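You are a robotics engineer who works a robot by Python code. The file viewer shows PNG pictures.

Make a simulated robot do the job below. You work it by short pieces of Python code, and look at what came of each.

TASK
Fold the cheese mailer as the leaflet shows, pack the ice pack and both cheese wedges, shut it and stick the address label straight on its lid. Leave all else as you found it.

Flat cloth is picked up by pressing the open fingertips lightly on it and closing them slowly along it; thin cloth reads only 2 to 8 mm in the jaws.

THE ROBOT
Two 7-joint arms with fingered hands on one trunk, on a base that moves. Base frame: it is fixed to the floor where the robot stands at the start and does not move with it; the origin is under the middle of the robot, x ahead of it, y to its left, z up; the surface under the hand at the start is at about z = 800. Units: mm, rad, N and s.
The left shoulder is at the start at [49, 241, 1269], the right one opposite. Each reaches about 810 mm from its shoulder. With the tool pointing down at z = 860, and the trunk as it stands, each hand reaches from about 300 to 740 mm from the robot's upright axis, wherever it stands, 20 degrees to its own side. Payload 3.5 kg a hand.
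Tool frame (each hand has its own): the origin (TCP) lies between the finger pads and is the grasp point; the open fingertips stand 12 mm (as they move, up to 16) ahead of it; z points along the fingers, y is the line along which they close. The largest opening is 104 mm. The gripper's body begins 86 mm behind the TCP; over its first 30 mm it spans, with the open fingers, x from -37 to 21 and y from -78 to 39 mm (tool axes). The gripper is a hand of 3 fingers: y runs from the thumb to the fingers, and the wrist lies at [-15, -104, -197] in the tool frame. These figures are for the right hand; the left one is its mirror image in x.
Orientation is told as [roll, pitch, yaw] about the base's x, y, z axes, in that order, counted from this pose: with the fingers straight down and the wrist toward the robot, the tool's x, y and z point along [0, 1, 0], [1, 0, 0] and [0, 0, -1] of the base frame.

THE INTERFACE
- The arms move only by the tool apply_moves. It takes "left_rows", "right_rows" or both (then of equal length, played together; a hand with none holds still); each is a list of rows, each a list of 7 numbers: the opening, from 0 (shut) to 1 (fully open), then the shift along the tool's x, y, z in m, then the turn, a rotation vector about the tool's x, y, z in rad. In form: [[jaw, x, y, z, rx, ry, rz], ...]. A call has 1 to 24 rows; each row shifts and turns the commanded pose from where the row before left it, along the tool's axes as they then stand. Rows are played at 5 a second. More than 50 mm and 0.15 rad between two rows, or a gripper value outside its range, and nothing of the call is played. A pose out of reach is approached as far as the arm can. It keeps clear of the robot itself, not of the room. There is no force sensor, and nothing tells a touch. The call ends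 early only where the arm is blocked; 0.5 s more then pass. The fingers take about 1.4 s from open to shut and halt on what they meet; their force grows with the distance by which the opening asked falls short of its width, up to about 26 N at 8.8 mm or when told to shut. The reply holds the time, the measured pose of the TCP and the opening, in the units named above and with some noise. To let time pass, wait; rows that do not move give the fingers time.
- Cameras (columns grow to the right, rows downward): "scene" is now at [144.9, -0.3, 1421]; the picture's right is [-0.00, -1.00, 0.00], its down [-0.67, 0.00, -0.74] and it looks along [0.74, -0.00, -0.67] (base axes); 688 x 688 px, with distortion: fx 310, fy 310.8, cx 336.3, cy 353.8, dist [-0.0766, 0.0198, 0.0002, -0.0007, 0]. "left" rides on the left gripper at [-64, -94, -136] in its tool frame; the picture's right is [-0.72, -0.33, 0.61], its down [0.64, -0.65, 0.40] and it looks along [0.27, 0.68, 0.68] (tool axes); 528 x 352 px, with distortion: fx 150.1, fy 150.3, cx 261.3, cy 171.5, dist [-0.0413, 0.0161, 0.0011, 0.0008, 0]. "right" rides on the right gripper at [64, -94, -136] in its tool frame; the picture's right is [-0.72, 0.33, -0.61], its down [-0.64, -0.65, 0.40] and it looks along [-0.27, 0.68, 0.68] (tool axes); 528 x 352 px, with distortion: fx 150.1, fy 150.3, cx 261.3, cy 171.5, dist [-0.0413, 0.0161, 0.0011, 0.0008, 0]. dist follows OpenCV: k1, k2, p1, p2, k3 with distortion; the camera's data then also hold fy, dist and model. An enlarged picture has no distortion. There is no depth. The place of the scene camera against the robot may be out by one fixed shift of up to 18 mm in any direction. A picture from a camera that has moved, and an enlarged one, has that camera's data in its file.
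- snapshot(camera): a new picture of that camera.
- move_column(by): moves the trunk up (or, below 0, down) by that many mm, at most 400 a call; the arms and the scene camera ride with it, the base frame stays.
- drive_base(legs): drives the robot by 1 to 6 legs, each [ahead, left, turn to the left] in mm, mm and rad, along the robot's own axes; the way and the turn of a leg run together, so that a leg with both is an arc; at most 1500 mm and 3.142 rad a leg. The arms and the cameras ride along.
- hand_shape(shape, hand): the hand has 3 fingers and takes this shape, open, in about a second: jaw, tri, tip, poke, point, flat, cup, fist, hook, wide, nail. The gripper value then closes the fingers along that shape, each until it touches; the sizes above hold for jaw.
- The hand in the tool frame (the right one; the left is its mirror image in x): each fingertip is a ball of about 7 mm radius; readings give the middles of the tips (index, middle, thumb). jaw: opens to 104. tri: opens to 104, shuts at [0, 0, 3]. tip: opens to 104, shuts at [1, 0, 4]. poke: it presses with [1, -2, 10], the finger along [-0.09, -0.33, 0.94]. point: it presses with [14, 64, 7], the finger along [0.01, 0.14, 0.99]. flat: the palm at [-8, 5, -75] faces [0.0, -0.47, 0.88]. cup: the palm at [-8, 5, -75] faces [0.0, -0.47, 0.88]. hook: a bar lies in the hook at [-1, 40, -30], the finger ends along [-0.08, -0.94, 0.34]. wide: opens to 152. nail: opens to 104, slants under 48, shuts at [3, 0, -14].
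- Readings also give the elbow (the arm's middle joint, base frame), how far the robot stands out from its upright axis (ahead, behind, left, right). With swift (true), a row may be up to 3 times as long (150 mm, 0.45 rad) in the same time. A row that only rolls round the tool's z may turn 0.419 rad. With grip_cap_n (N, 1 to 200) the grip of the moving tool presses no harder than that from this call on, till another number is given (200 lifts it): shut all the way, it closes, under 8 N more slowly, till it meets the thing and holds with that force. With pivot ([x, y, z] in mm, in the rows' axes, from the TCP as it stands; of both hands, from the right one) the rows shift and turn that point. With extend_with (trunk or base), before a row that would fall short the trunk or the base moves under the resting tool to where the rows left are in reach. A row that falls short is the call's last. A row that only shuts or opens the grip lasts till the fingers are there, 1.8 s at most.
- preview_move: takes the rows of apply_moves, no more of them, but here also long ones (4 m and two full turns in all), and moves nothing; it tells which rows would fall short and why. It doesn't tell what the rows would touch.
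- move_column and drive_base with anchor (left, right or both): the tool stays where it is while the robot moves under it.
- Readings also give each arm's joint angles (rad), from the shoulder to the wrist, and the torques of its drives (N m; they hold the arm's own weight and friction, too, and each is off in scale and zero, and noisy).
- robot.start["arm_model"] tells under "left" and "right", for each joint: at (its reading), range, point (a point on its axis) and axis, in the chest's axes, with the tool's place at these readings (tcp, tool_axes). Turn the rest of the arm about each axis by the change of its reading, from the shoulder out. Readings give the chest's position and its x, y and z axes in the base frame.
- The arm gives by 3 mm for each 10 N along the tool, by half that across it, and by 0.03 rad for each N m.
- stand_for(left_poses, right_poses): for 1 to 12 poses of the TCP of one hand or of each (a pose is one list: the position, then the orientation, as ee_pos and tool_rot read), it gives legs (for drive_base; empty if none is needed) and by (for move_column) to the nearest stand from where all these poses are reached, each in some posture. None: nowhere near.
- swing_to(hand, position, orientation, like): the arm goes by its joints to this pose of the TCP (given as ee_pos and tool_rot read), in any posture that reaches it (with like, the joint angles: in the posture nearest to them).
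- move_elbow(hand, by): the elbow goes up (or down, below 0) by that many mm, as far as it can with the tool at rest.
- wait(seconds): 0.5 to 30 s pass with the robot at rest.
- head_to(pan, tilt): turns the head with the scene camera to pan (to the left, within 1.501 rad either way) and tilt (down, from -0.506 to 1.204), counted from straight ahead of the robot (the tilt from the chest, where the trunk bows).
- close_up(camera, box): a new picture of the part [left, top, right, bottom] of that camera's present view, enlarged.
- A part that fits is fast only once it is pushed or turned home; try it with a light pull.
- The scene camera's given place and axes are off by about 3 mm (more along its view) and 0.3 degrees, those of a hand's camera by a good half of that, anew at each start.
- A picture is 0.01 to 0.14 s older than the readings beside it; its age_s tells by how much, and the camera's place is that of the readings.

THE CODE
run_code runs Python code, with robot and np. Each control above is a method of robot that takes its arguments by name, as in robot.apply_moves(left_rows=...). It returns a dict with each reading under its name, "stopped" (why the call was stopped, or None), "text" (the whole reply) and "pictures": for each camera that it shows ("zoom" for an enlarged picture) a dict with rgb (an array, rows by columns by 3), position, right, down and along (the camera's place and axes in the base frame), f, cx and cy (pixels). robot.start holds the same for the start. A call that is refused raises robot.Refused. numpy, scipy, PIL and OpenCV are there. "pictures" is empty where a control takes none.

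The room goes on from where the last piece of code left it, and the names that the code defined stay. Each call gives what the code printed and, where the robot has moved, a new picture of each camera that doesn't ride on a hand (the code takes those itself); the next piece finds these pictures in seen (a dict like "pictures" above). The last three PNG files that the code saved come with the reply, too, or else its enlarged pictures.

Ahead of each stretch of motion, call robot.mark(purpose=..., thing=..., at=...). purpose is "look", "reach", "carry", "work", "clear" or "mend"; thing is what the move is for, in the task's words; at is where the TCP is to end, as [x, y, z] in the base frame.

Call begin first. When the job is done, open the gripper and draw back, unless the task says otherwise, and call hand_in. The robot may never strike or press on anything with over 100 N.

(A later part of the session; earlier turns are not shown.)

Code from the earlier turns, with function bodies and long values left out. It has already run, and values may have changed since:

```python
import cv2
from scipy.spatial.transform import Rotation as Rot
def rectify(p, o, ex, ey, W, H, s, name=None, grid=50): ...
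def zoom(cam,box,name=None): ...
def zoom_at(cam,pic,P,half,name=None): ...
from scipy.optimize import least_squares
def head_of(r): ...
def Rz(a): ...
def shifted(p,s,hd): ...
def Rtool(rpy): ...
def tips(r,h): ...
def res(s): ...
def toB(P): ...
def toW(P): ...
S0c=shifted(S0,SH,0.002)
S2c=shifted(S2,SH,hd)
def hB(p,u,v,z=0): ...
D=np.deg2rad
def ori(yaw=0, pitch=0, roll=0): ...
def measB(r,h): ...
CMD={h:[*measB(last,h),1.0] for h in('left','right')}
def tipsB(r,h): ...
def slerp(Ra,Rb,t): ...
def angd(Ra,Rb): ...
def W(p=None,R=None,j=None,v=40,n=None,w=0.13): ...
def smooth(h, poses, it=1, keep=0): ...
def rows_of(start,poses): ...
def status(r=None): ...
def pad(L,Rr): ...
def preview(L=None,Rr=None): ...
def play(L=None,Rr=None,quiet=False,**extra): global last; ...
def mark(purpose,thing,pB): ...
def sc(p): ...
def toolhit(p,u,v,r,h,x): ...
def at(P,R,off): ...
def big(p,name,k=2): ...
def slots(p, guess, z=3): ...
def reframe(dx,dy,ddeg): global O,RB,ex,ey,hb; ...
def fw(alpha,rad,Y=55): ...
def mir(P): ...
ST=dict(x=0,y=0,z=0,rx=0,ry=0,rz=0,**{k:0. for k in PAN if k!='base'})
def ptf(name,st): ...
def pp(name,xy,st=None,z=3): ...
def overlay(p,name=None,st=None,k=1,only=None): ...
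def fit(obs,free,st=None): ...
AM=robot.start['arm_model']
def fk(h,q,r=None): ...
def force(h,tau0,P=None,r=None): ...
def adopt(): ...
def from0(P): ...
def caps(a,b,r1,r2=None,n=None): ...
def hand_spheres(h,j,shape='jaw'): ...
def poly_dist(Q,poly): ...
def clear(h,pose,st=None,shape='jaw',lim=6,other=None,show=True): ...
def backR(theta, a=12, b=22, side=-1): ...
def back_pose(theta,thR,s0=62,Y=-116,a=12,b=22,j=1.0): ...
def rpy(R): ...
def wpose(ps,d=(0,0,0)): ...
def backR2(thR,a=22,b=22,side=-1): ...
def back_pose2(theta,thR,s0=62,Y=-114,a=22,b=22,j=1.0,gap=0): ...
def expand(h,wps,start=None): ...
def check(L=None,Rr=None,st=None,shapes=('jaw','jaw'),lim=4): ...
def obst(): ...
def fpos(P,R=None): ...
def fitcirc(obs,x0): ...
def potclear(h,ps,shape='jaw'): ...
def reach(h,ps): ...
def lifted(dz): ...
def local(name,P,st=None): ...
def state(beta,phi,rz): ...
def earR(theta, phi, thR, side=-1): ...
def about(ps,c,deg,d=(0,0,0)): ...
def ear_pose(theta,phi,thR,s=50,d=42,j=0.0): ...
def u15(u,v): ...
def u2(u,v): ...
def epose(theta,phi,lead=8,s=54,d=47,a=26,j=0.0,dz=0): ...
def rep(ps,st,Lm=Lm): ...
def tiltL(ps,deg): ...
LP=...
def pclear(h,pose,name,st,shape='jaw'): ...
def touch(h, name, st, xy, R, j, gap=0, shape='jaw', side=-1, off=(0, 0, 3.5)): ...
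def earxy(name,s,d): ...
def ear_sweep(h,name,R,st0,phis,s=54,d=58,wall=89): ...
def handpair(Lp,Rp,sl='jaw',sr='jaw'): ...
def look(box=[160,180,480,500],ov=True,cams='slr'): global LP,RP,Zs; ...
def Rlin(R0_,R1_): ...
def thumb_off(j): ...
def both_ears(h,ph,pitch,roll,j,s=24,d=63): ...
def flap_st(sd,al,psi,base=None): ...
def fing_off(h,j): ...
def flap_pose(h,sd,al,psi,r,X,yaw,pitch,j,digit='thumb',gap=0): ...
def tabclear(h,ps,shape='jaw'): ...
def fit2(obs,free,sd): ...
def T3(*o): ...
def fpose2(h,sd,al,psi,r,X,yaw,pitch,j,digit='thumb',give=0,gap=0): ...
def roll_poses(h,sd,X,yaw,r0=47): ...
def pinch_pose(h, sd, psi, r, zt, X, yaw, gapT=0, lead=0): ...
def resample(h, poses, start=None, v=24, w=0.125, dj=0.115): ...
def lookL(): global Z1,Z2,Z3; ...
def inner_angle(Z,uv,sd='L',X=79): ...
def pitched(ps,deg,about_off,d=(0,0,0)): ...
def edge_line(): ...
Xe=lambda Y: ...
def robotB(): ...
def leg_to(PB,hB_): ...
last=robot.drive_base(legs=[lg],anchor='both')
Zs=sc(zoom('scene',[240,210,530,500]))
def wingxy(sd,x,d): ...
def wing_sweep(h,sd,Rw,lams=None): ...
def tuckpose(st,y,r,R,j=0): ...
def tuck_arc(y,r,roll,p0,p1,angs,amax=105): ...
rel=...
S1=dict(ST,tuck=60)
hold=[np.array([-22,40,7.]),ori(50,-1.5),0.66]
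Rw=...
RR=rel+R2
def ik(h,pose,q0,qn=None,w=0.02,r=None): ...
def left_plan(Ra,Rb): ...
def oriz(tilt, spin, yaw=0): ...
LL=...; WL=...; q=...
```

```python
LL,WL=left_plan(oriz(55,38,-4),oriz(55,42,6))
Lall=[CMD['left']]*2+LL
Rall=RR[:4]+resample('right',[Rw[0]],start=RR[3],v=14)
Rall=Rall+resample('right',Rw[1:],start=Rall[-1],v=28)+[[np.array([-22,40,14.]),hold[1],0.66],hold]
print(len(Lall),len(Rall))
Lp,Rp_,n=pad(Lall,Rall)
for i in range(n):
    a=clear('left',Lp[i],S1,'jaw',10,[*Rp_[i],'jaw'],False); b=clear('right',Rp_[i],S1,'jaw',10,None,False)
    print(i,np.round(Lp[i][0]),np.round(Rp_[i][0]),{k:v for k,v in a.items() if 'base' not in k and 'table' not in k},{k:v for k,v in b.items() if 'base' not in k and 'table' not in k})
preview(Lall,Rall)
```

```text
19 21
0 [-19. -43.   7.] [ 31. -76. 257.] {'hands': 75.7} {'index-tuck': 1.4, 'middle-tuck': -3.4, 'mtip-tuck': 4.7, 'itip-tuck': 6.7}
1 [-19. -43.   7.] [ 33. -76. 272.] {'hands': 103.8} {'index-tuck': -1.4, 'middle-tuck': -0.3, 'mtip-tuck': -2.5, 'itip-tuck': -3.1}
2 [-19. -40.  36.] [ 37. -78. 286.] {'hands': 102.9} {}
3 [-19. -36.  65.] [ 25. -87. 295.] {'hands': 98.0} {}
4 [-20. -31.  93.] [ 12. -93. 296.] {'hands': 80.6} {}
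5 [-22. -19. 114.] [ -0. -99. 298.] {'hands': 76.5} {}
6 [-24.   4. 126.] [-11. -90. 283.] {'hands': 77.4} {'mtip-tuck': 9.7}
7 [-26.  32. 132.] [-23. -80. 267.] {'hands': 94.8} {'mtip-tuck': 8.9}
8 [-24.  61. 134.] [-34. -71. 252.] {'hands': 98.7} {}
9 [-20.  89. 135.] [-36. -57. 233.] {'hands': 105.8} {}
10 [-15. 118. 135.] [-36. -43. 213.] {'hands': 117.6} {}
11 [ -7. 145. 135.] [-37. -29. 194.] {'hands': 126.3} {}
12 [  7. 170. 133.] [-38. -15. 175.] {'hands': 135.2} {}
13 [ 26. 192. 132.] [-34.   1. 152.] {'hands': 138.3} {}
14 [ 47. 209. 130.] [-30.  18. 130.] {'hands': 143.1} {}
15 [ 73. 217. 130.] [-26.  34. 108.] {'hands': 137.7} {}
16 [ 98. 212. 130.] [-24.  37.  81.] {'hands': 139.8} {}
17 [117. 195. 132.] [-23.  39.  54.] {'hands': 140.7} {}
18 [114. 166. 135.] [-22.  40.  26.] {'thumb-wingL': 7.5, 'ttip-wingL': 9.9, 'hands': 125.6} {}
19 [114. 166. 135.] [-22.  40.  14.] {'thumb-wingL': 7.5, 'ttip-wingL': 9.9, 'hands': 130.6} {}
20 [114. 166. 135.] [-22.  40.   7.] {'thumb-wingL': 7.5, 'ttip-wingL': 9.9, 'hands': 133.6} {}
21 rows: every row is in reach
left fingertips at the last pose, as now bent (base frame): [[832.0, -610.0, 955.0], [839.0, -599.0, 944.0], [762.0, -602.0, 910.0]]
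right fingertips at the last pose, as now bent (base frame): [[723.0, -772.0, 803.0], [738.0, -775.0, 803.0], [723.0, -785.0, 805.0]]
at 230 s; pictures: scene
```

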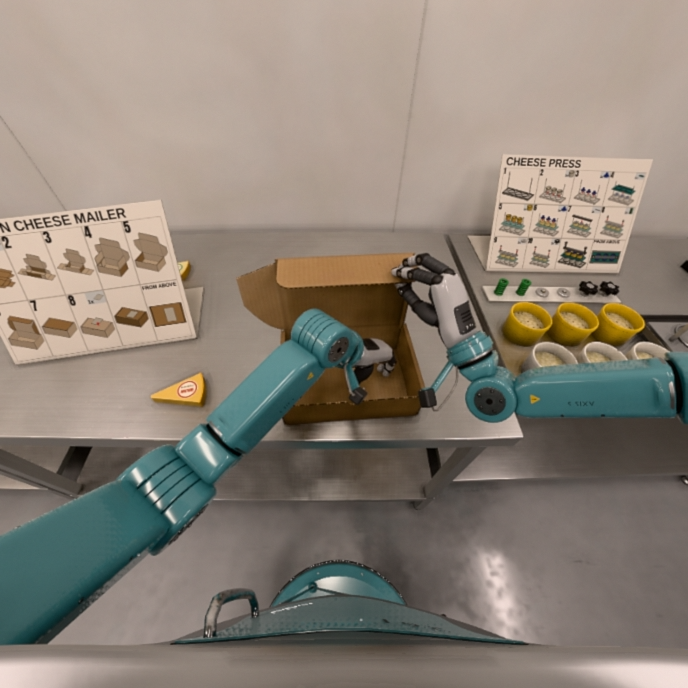

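```python
Rw=[[e[0]-e[1][:,2]*50+np.array([-10,0,-8]),slerp(e[1],hold[1],0.08),0.5] for e in [rel[-2]]]
e=rel[-2]
Rw+=[[np.array([-50,-74,250.]),slerp(e[1],hold[1],0.4),0.66],[np.array([-50,-15,175.]),slerp(e[1],hold[1],0.8),0.66],[np.array([-25,36,105.]),hold[1],0.66],[np.array([-22,40,26.]),hold[1],0.66]]
Rall=RR[:4]+resample('right',[Rw[0]],start=RR[3],v=16)
Rall=Rall+resample('right',Rw[1:],start=Rall[-1],v=28)+[[np.array([-22,40,14.]),hold[1],0.66],hold]
Lall=[CMD['left']]*4+LL
Lp,Rp_,n=pad(Lall,Rall)
print(n,[min(clear('left',Lp[i],S1,'jaw',10,[*Rp_[i],'jaw'],False).get('hands'),999) for i in range(n)])
print([ {k:v for k,v in clear('right',Rp_[i],S1,'jaw',18,None,False).items() if 'tuck' in k} for i in range(4,n)])
t=preview(Lall,Rall)
if t.startswith('every'):
    mark('clear','tuck flap of the mailer',Rall[3][0]); play(Lp[:4],Rp_[:4],quiet=True,grip_cap_n=20)
    mark('reach','left lid wing and floor of the mailer',Lall[-1][0]); play(Lp[4:],Rp_[4:])
    ST.update(S1); look([210,160,500,450])
```

```text
22 [75.7, 103.8, 107.3, 108.9, 105.0, 103.8, 91.1, 72.2, 80.3, 75.0, 76.2, 86.8, 97.2, 108.2, 113.5, 120.8, 123.2, 132.5, 142.4, 146.6, 130.6, 133.6]
[{}, {}, {}, {}, {}, {}, {}, {}, {}, {}, {}, {}, {}, {}, {}, {}, {}, {}]
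22 rows: every row is in reach
left fingertips at the last pose, as now bent (base frame): [[832.0, -610.0, 955.0], [839.0, -599.0, 944.0], [762.0, -602.0, 910.0]]
right fingertips at the last pose, as now bent (base frame): [[723.0, -771.0, 803.0], [738.0, -774.0, 803.0], [723.0, -785.0, 805.0]]
Traceback (most recent call last):
  File "code163", line 12, in <module>
    mark('clear','tuck flap of the mailer',Rall[3][0]); play(Lp[:4],Rp_[:4],quiet=True,grip_cap_n=20)
                                                        ~~~~^^^^^^^^^^^^^^^^^^^^^^^^^^^^^^^^^^^^^^^^^
  File "code15", line 59, in play
    last=robot.apply_moves(**kw)
Refused: row 1 steps farther than a row can; nothing moved
at 230 s; pictures: scene
```

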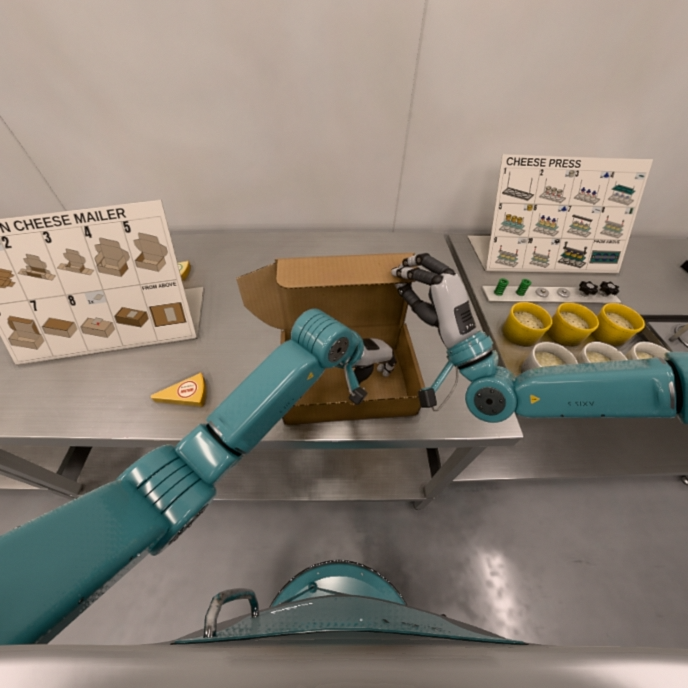

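```python
relr=resample('right',Rall[:4],w=0.14,dj=0.13); print(len(relr))
def okrows(h,P,start=None):
    P=[start or CMD[h]]+P
    return max(np.linalg.norm(b[0]-a[0]) for a,b in zip(P,P[1:])),max(angd(a[1],b[1]) for a,b in zip(P,P[1:]))
print(okrows('right',relr+Rp_[4:]),okrows('left',Lp[4:]))
mark('clear','tuck flap of the mailer',relr[-1][0]); play(None,relr,quiet=True,grip_cap_n=20)
mark('reach','left lid wing and floor of the mailer',Lall[-1][0]); play(Lp[4:],Rp_[4:])
ST.update(S1); look([210,160,500,450])
```

```text
5
(np.float64(27.91050905606327), np.float64(0.12460048685742522)) (np.float64(29.10910245312875), np.float64(0.08529853175807672))
left tcp [118.19 164.13 134.2 ] err [ 4.19 -1.73 -0.67] rot err deg [0.19 0.52 0.09] gap 0.0 q [ 0.84  0.17  0.18  0.88 -1.74  1.32  2.37]
right tcp [-19.24  38.62  15.7 ] err [ 2.76 -1.38  8.7 ] rot err deg [ 1.09 -0.77 -0.02] gap 65.6 q [ 1.77  0.08 -2.42  1.49  0.76 -0.24  1.27]
at 236 s; pictures: scene, s.png, l.png, r.png
```

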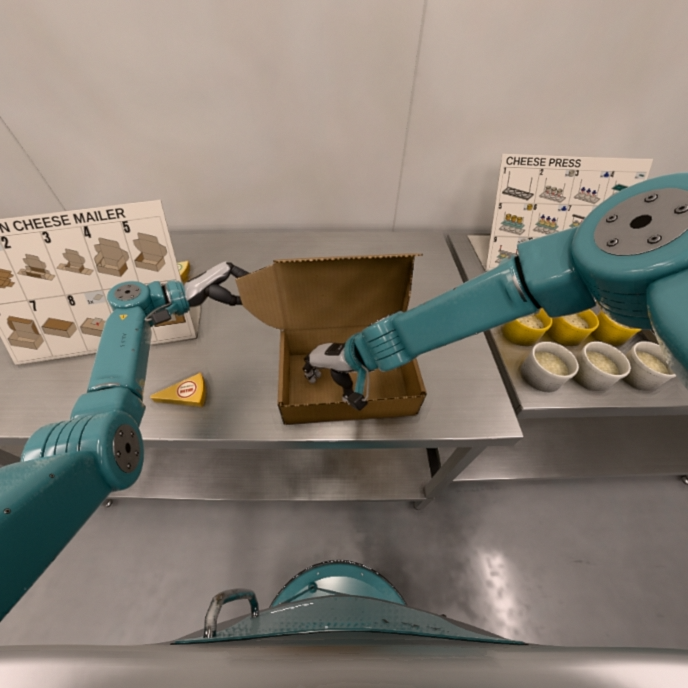

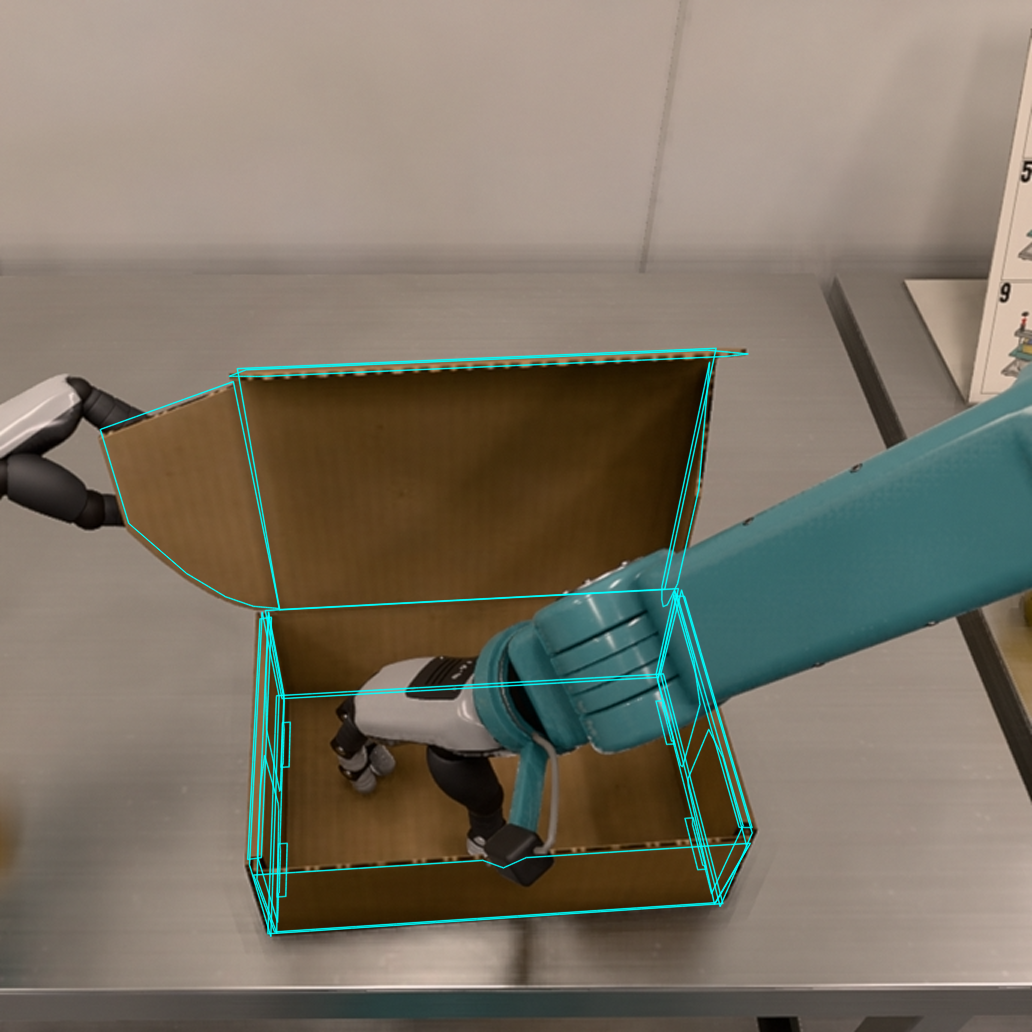

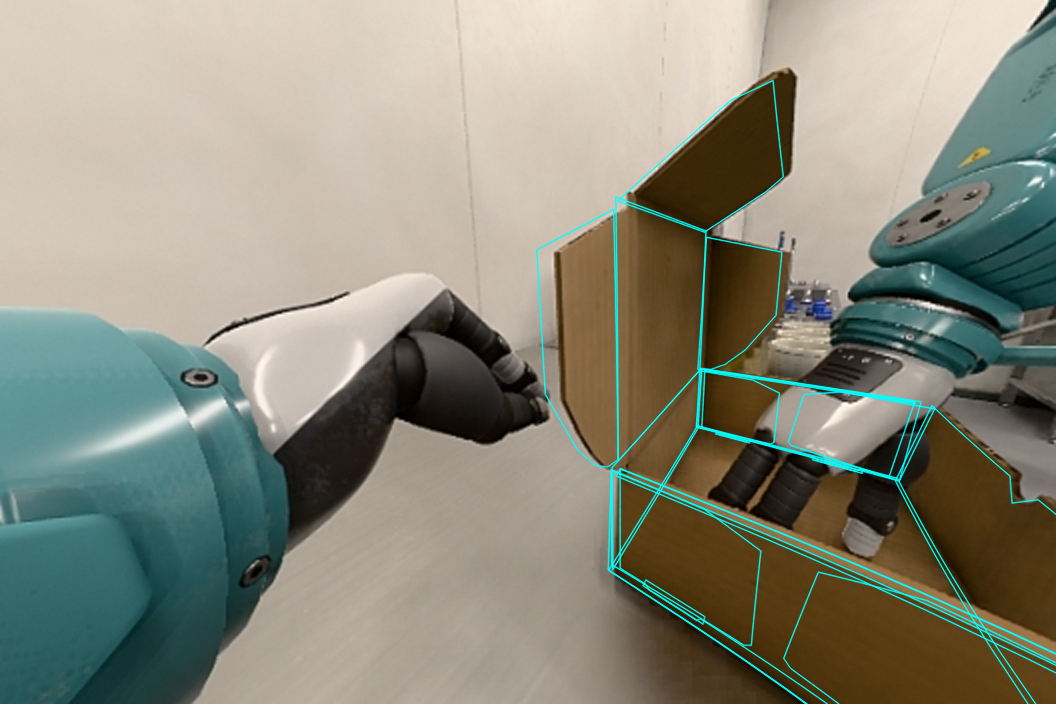

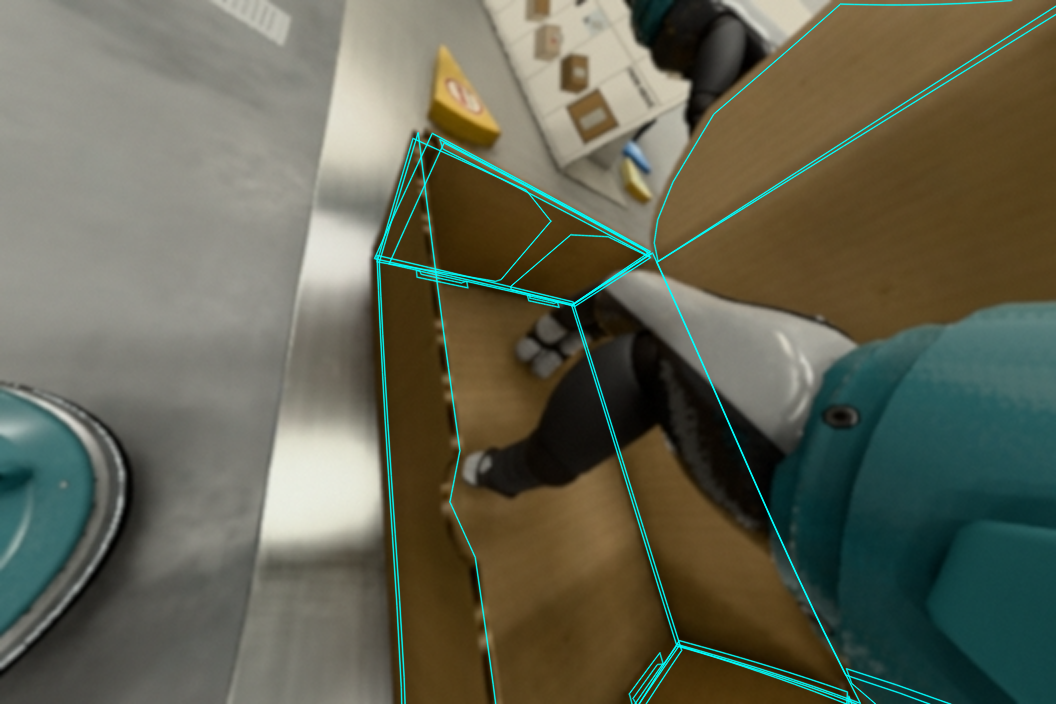

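```python
obs=[(Zs,u15(101,435),'wingL',(300,190)),(LP,u2(556,253),'wingL',(300,190)),(LP,u2(562,398),'wingL',(239,190)),(LP,u2(785,68),'tuck',(407,98)),(LP,u2(791,254),'wingR',(300,-190)),(Zs,u15(745,349),'tuck',(392,-113))]
fit(obs,['lid','tuck','wingL'])
Rw_=Rlin(oriz(55,38,-4),oriz(55,42,6)); WL=[]
for ph,lam in [(0,ST['back']+ST['lid']-90),(12,3),(26,5),(42,7),(60,7),(80,5),(98,2),(113,-1),(126,-3)]:
    st=dict(ST,back=min(90,89+max(0,lam)/2),wingL=ph); st['lid']=lam+90-st['back']
    WL.append((touch('left','wingL',st,wingxy('L',50,46),Rw_(ph),0.0),st))
check([p for p,_ in WL],None,[s for _,s in WL],lim=10)
A=resample('left',[p for p,_ in WL],v=17)
t=preview(A,None)
if t.startswith('every'):
    mark('work','left lid wing of the mailer',A[-1][0]); play(A,None)
    ST.update(WL[-1][1]); look([210,160,500,450])
```

```text
{'lid': 2.2, 'tuck': 54.2, 'wingL': 3.3} res [3.08 2.14 1.76 1.28 2.35 3.03]
9 rows {'r:mtip-base': (-7.0, 0), 'r:itip-base': (-7.0, 0), 'r:mtip-table': (-5.1, 0), 'r:ttip-base': (-4.7, 0), 'r:itip-table': (-4.6, 0), 'r:index-base': (-2.1, 0), 'r:middle-base': (-2.1, 0), 'r:ttip-table': (-1.7, 0), 'l:thumb-wingL': (0.0, 0), 'l:ttip-wingL': (0.0, 1), 'l:itip-wingL': (0.0, 4), 'l:mtip-wingL': (0.0, 8), 'r:thumb-base': (0.8, 0), 'r:index-table': (0.9, 0), 'r:middle-table': (0.9, 0), 'l:middle-wingL': (2.3, 8), 'l:index-wingL': (2.4, 8), 'r:thumb-table': (3.8, 0), 'l:hands': (52.6, 8)}
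8 rows: every row is in reach
left fingertips at the last pose, as now bent (base frame): [[762.0, -695.0, 940.0], [767.0, -682.0, 929.0], [759.0, -689.0, 933.0]]
left tcp [ 46.82 109.25 138.2 ] err [3.36 5.23 0.4 ] rot err deg [0.03 0.18 0.62] gap 0.0 q [ 0.42  0.21 -0.06  1.56 -1.73  0.94  2.68]
right tcp [-15.1   35.68  15.  ] err [ 6.9  -4.32  8.  ] rot err deg [ 0.88 -1.64 -0.42] gap 67.2 q [ 1.77  0.1  -2.41  1.5   0.75 -0.26  1.27]
at 239 s; pictures: scene, s.png, l.png, r.png
```

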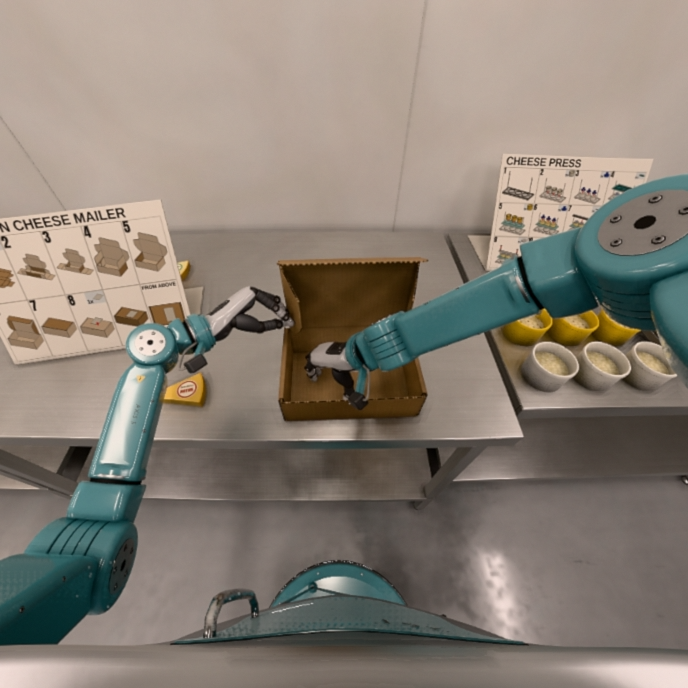

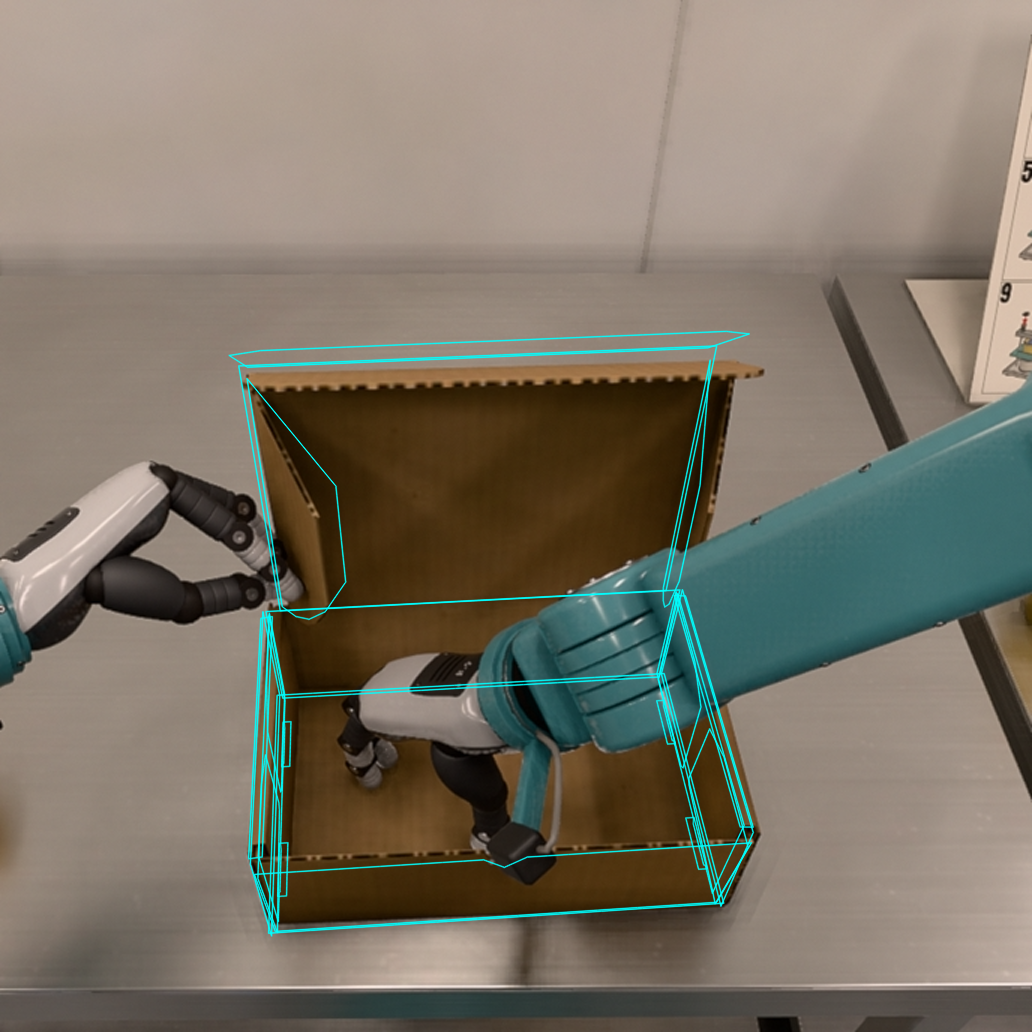

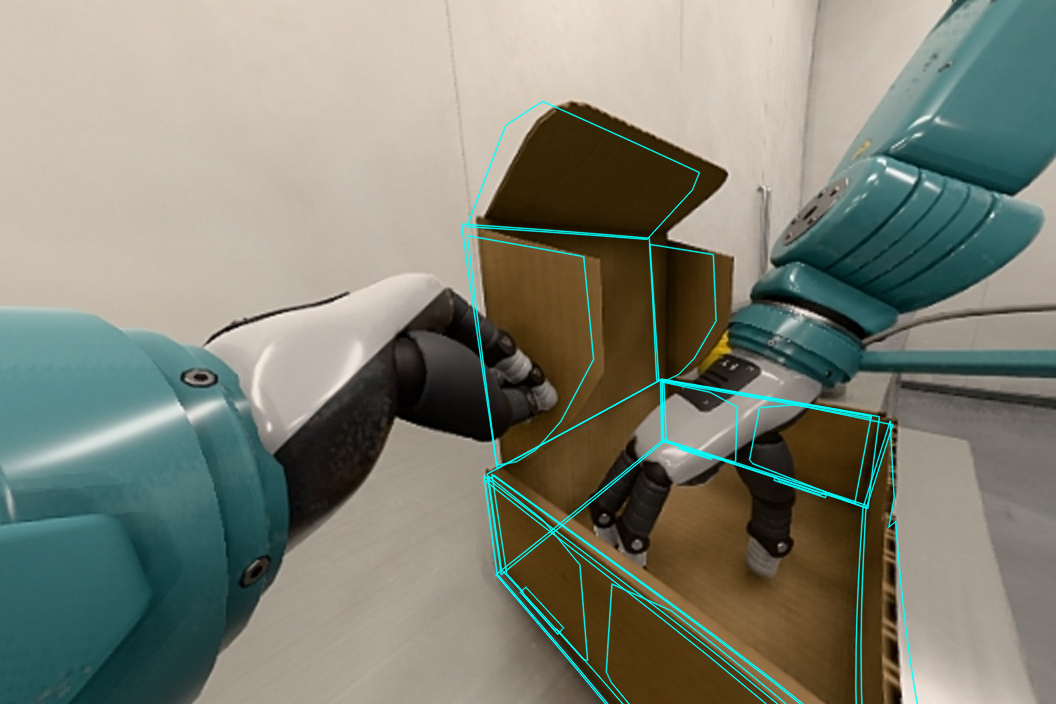

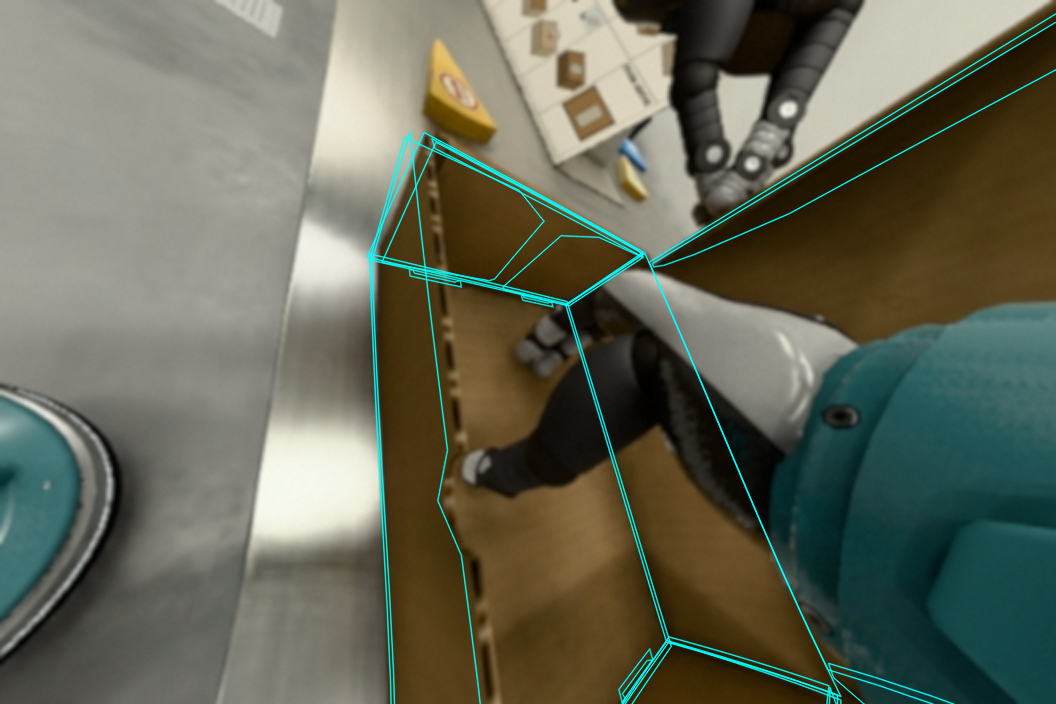

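```python
obs=[(Zs,u15(317,515),'wingL',(300,190)),(LP,u2(600,259),'wingL',(300,190)),(LP,u2(603,374),'wingL',(239,190)),(LP,u2(572,101),'tuck',(407,98)),(LP,u2(733,257),'wingR',(300,-190)),(LP,u2(477,217),'lid',(331,117)),(Zs,u15(276,927),'base',(-85,129)),(Zs,u15(725,906),'base',(-85,-129)),(LP,u2(727,173),'tuck',(407,-98))]
fit(obs,['lid','tuck','wingL','x','y','rz'])
overlay(Zs,'s.png',k=1.5); overlay(LP,'l.png',k=2)
```

```text
{'lid': 2.6, 'tuck': 55.7, 'wingL': 114.1, 'x': -0.3, 'y': -4.2, 'rz': -1.4} res [1.59 1.08 0.93 0.73 1.73 1.91 2.22 1.99 0.58]
at 239 s; pictures: s.png, l.png
```

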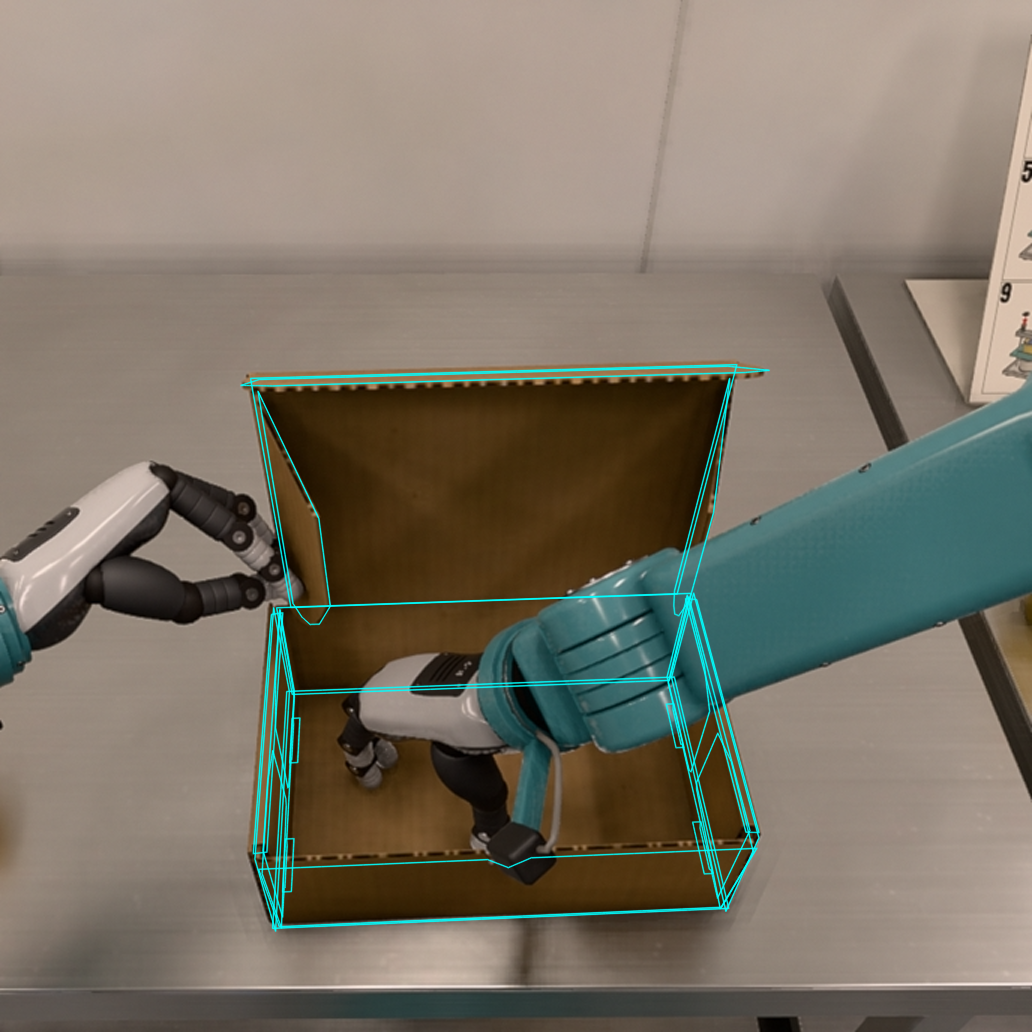

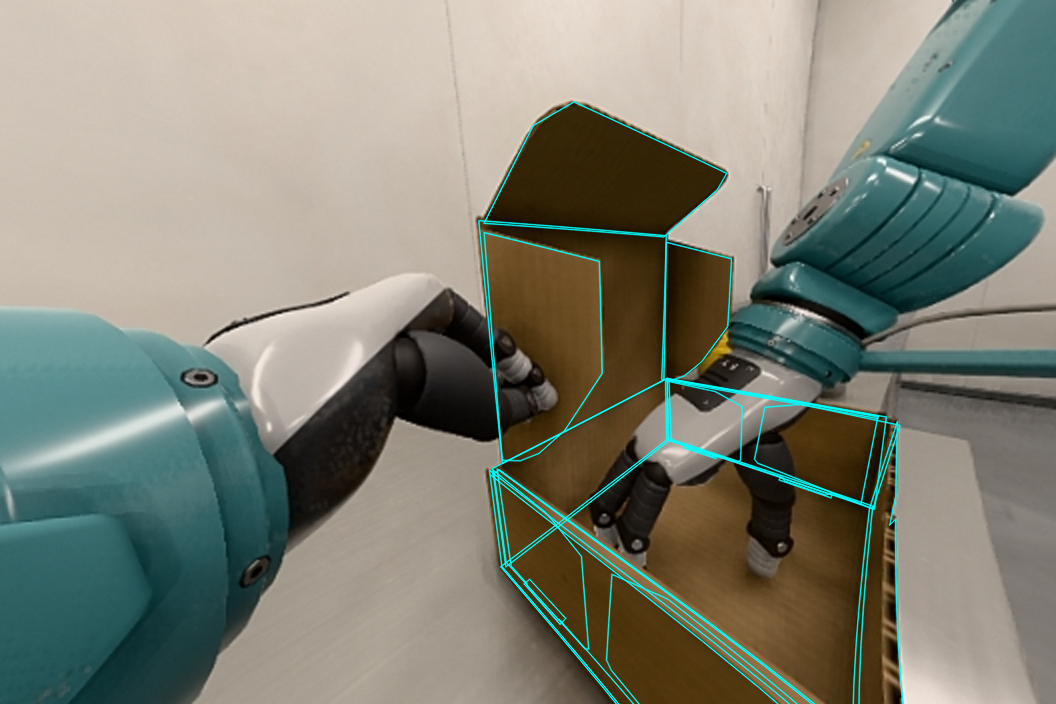

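```python
p,R,j=CMD['left']
A=[[p+np.array([2.2,-5,0]),R,0],[p+np.array([5.5,-9.5,0]),R,0]]
mark('work','left lid wing of the mailer',A[-1][0]); play(A,None)
ST['wingL']=128; look([210,160,500,450],cams='sl')
```

```text
left tcp [ 52.5   96.42 136.7 ] err [ 3.55  1.9  -1.1 ] rot err deg [-0.15  0.13  0.07] gap 0.0 q [ 0.45  0.23 -0.13  1.54 -1.7   0.88  2.69]
right tcp [-15.25  36.3   15.  ] err [ 6.75 -3.7   8.  ] rot err deg [ 1.02 -1.47 -0.53] gap 70.4 q [ 1.77  0.1  -2.4   1.5   0.75 -0.26  1.27]
at 240 s; pictures: scene, s.png, l.png
```

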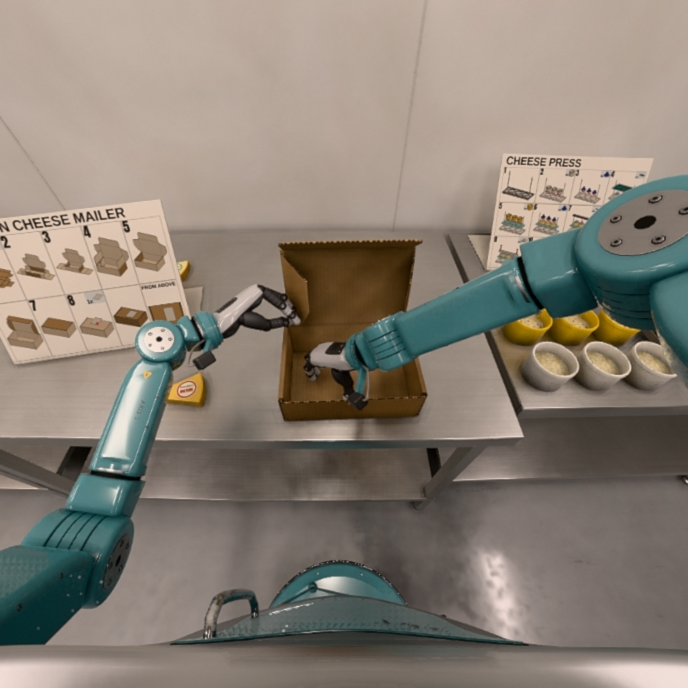

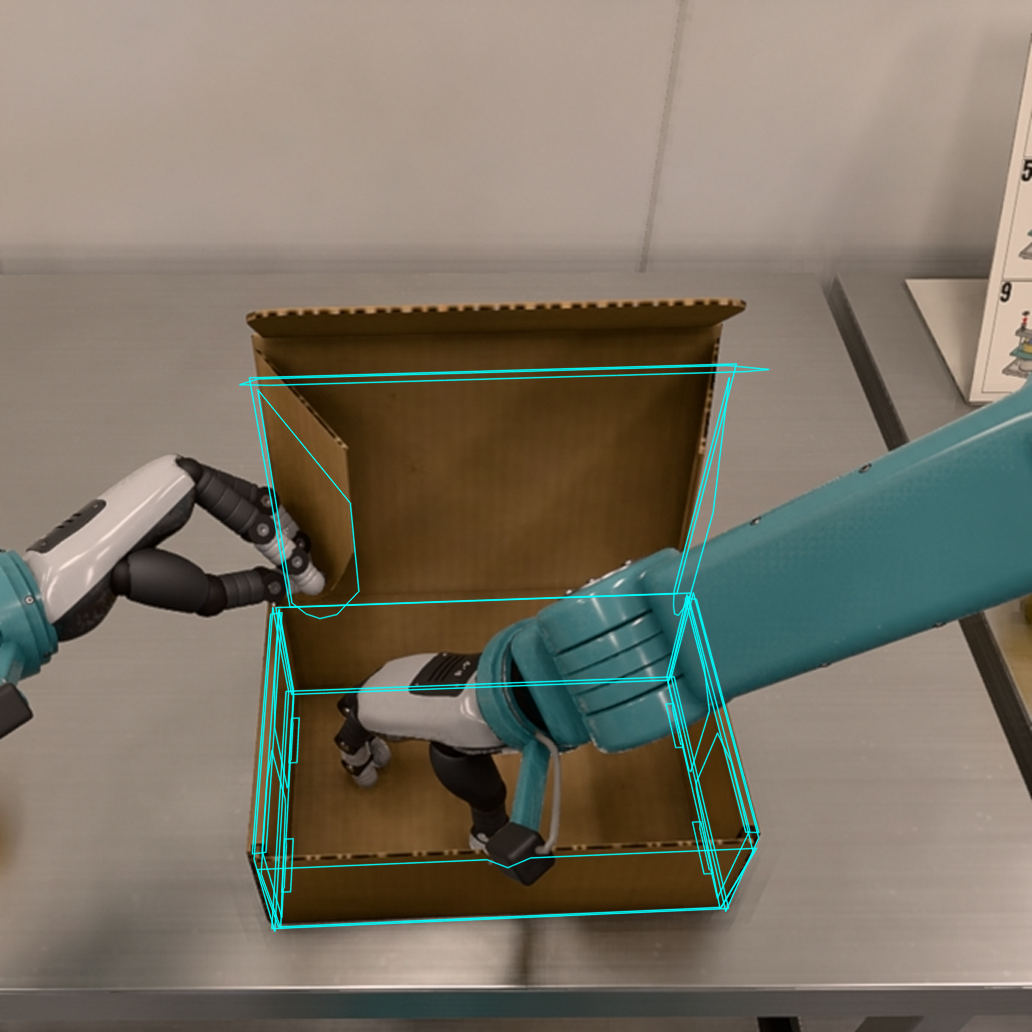

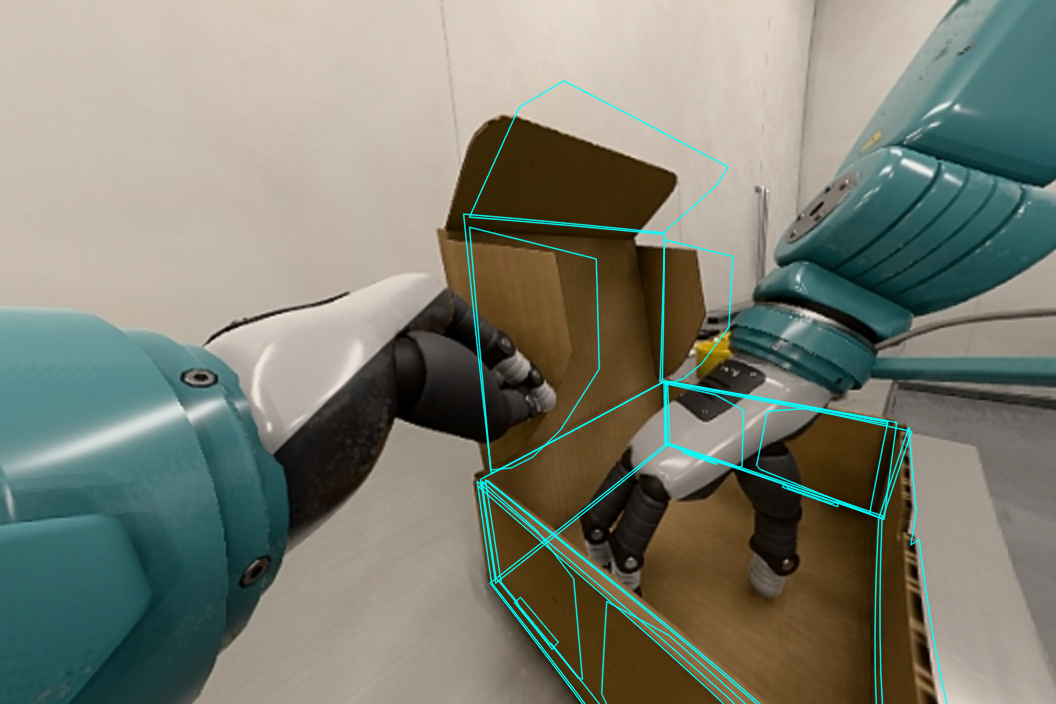

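```python
obs=[(Zs,u15(347,447),'wingL',(300,190)),(LP,u2(554,253),'wingL',(300,190)),(LP,u2(570,356),'wingL',(239,190)),(LP,u2(501,116),'tuck',(407,98)),(LP,u2(696,250),'wingR',(300,-190)),(LP,u2(438,230),'lid',(331,117)),(Zs,u15(274,927),'base',(-85,129)),(Zs,u15(724,906),'base',(-85,-129)),(LP,u2(676,178),'tuck',(407,-98))]
fit(obs,['lid','tuck','wingL','x','y','rz'])
S_=robot.start['pictures']; print(S_.keys())
big(S_['scene'],'s0.png',1.5); big(S_['left'],'l0.png',2)
Zl=zoom('scene',[0,190,220,410]); 
from PIL import Image
Image.fromarray(Zl['rgb']).save('z.png')
```

```text
{'lid': -8.7, 'tuck': 60.3, 'wingL': 128.3, 'x': 2.3, 'y': -2.8, 'rz': -1.2} res [0.3  2.06 4.8  2.14 3.02 1.06 2.88 1.61 1.74]
dict_keys(['scene', 'right', 'left'])
at 240 s; pictures: s0.png, l0.png, z.png
```

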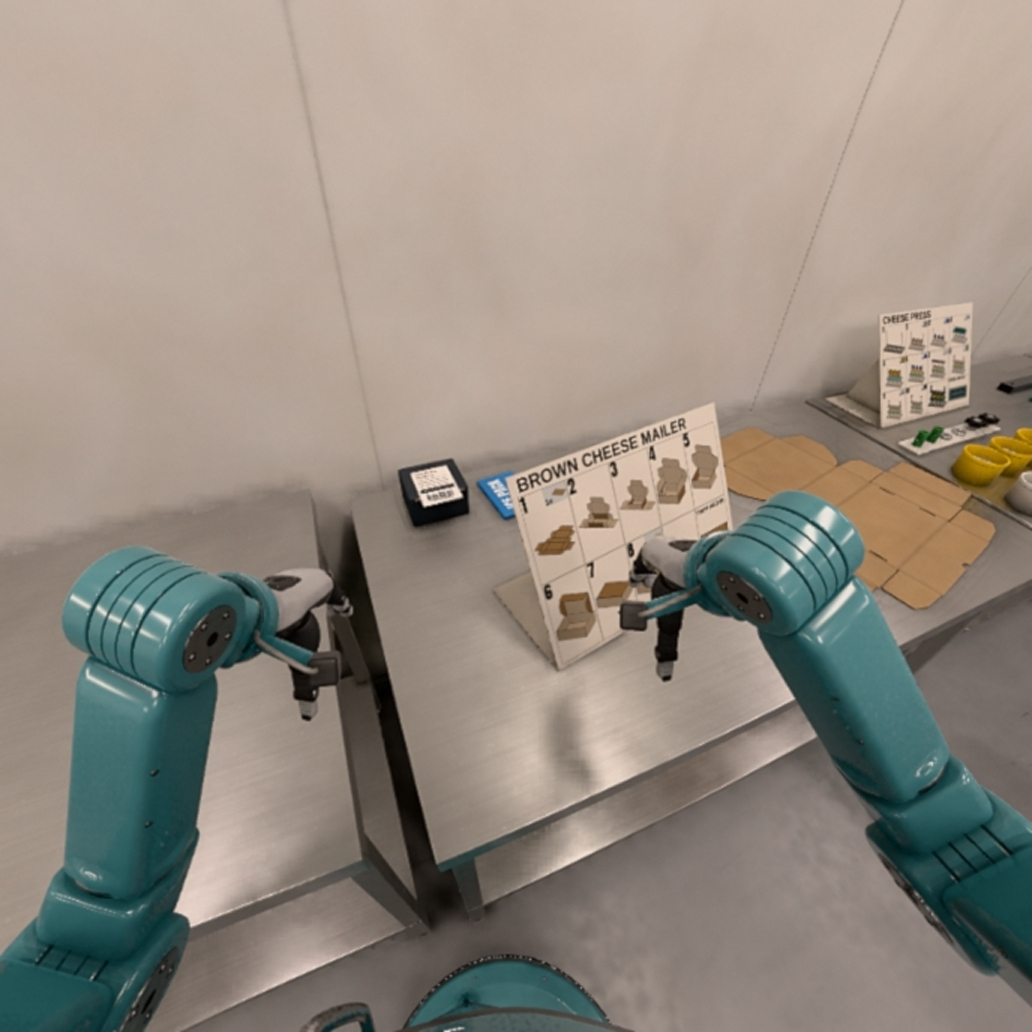

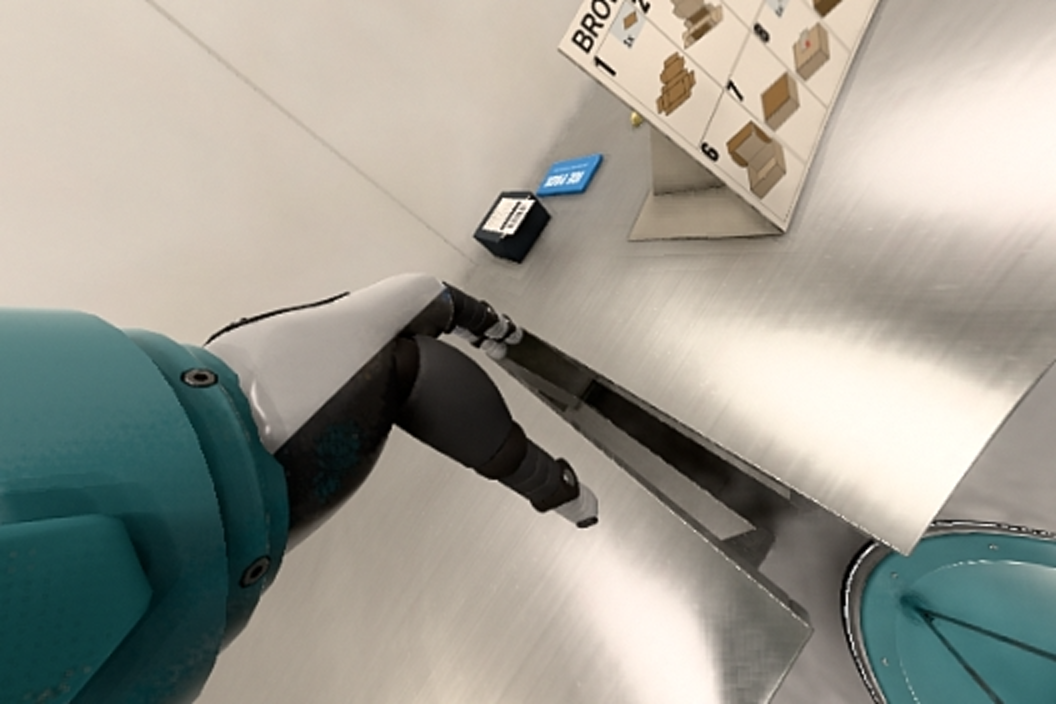

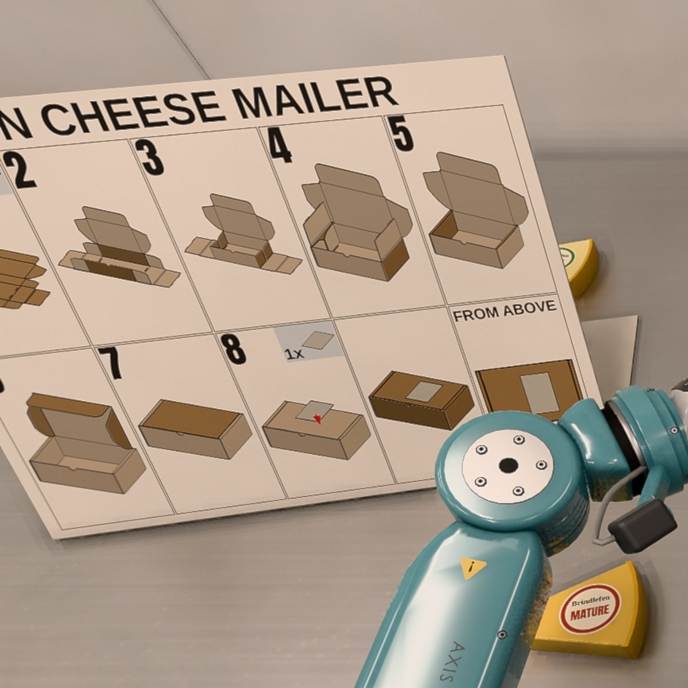

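```python
def crop(p,box,k,name):
    l,t,r,b=box; im=cv2.resize(p['rgb'][t:b,l:r],None,fx=k,fy=k,interpolation=cv2.INTER_CUBIC)
    for x in range((l//20+1)*20,r,20):
        X=int((x-l+0.5)*k); cv2.line(im,(X,0),(X,8),(255,0,0),1); cv2.putText(im,str(x),(X+2,18),0,0.4,(255,0,0),1)
    for y in range((t//20+1)*20,b,20):
        Y=int((y-t+0.5)*k); cv2.line(im,(0,Y),(8,Y),(255,0,0),1); cv2.putText(im,str(y),(10,Y+4),0,0.4,(255,0,0),1)
    Image.fromarray(im).save(name)
crop(S0c,[240,250,520,470],4,'a.png'); crop(S_['left'],[220,0,440,150],5,'b.png'); crop(S2c,[0,100,280,400],3.5,'c.png')
```

```text
at 240 s; pictures: a.png, b.png, c.png
```

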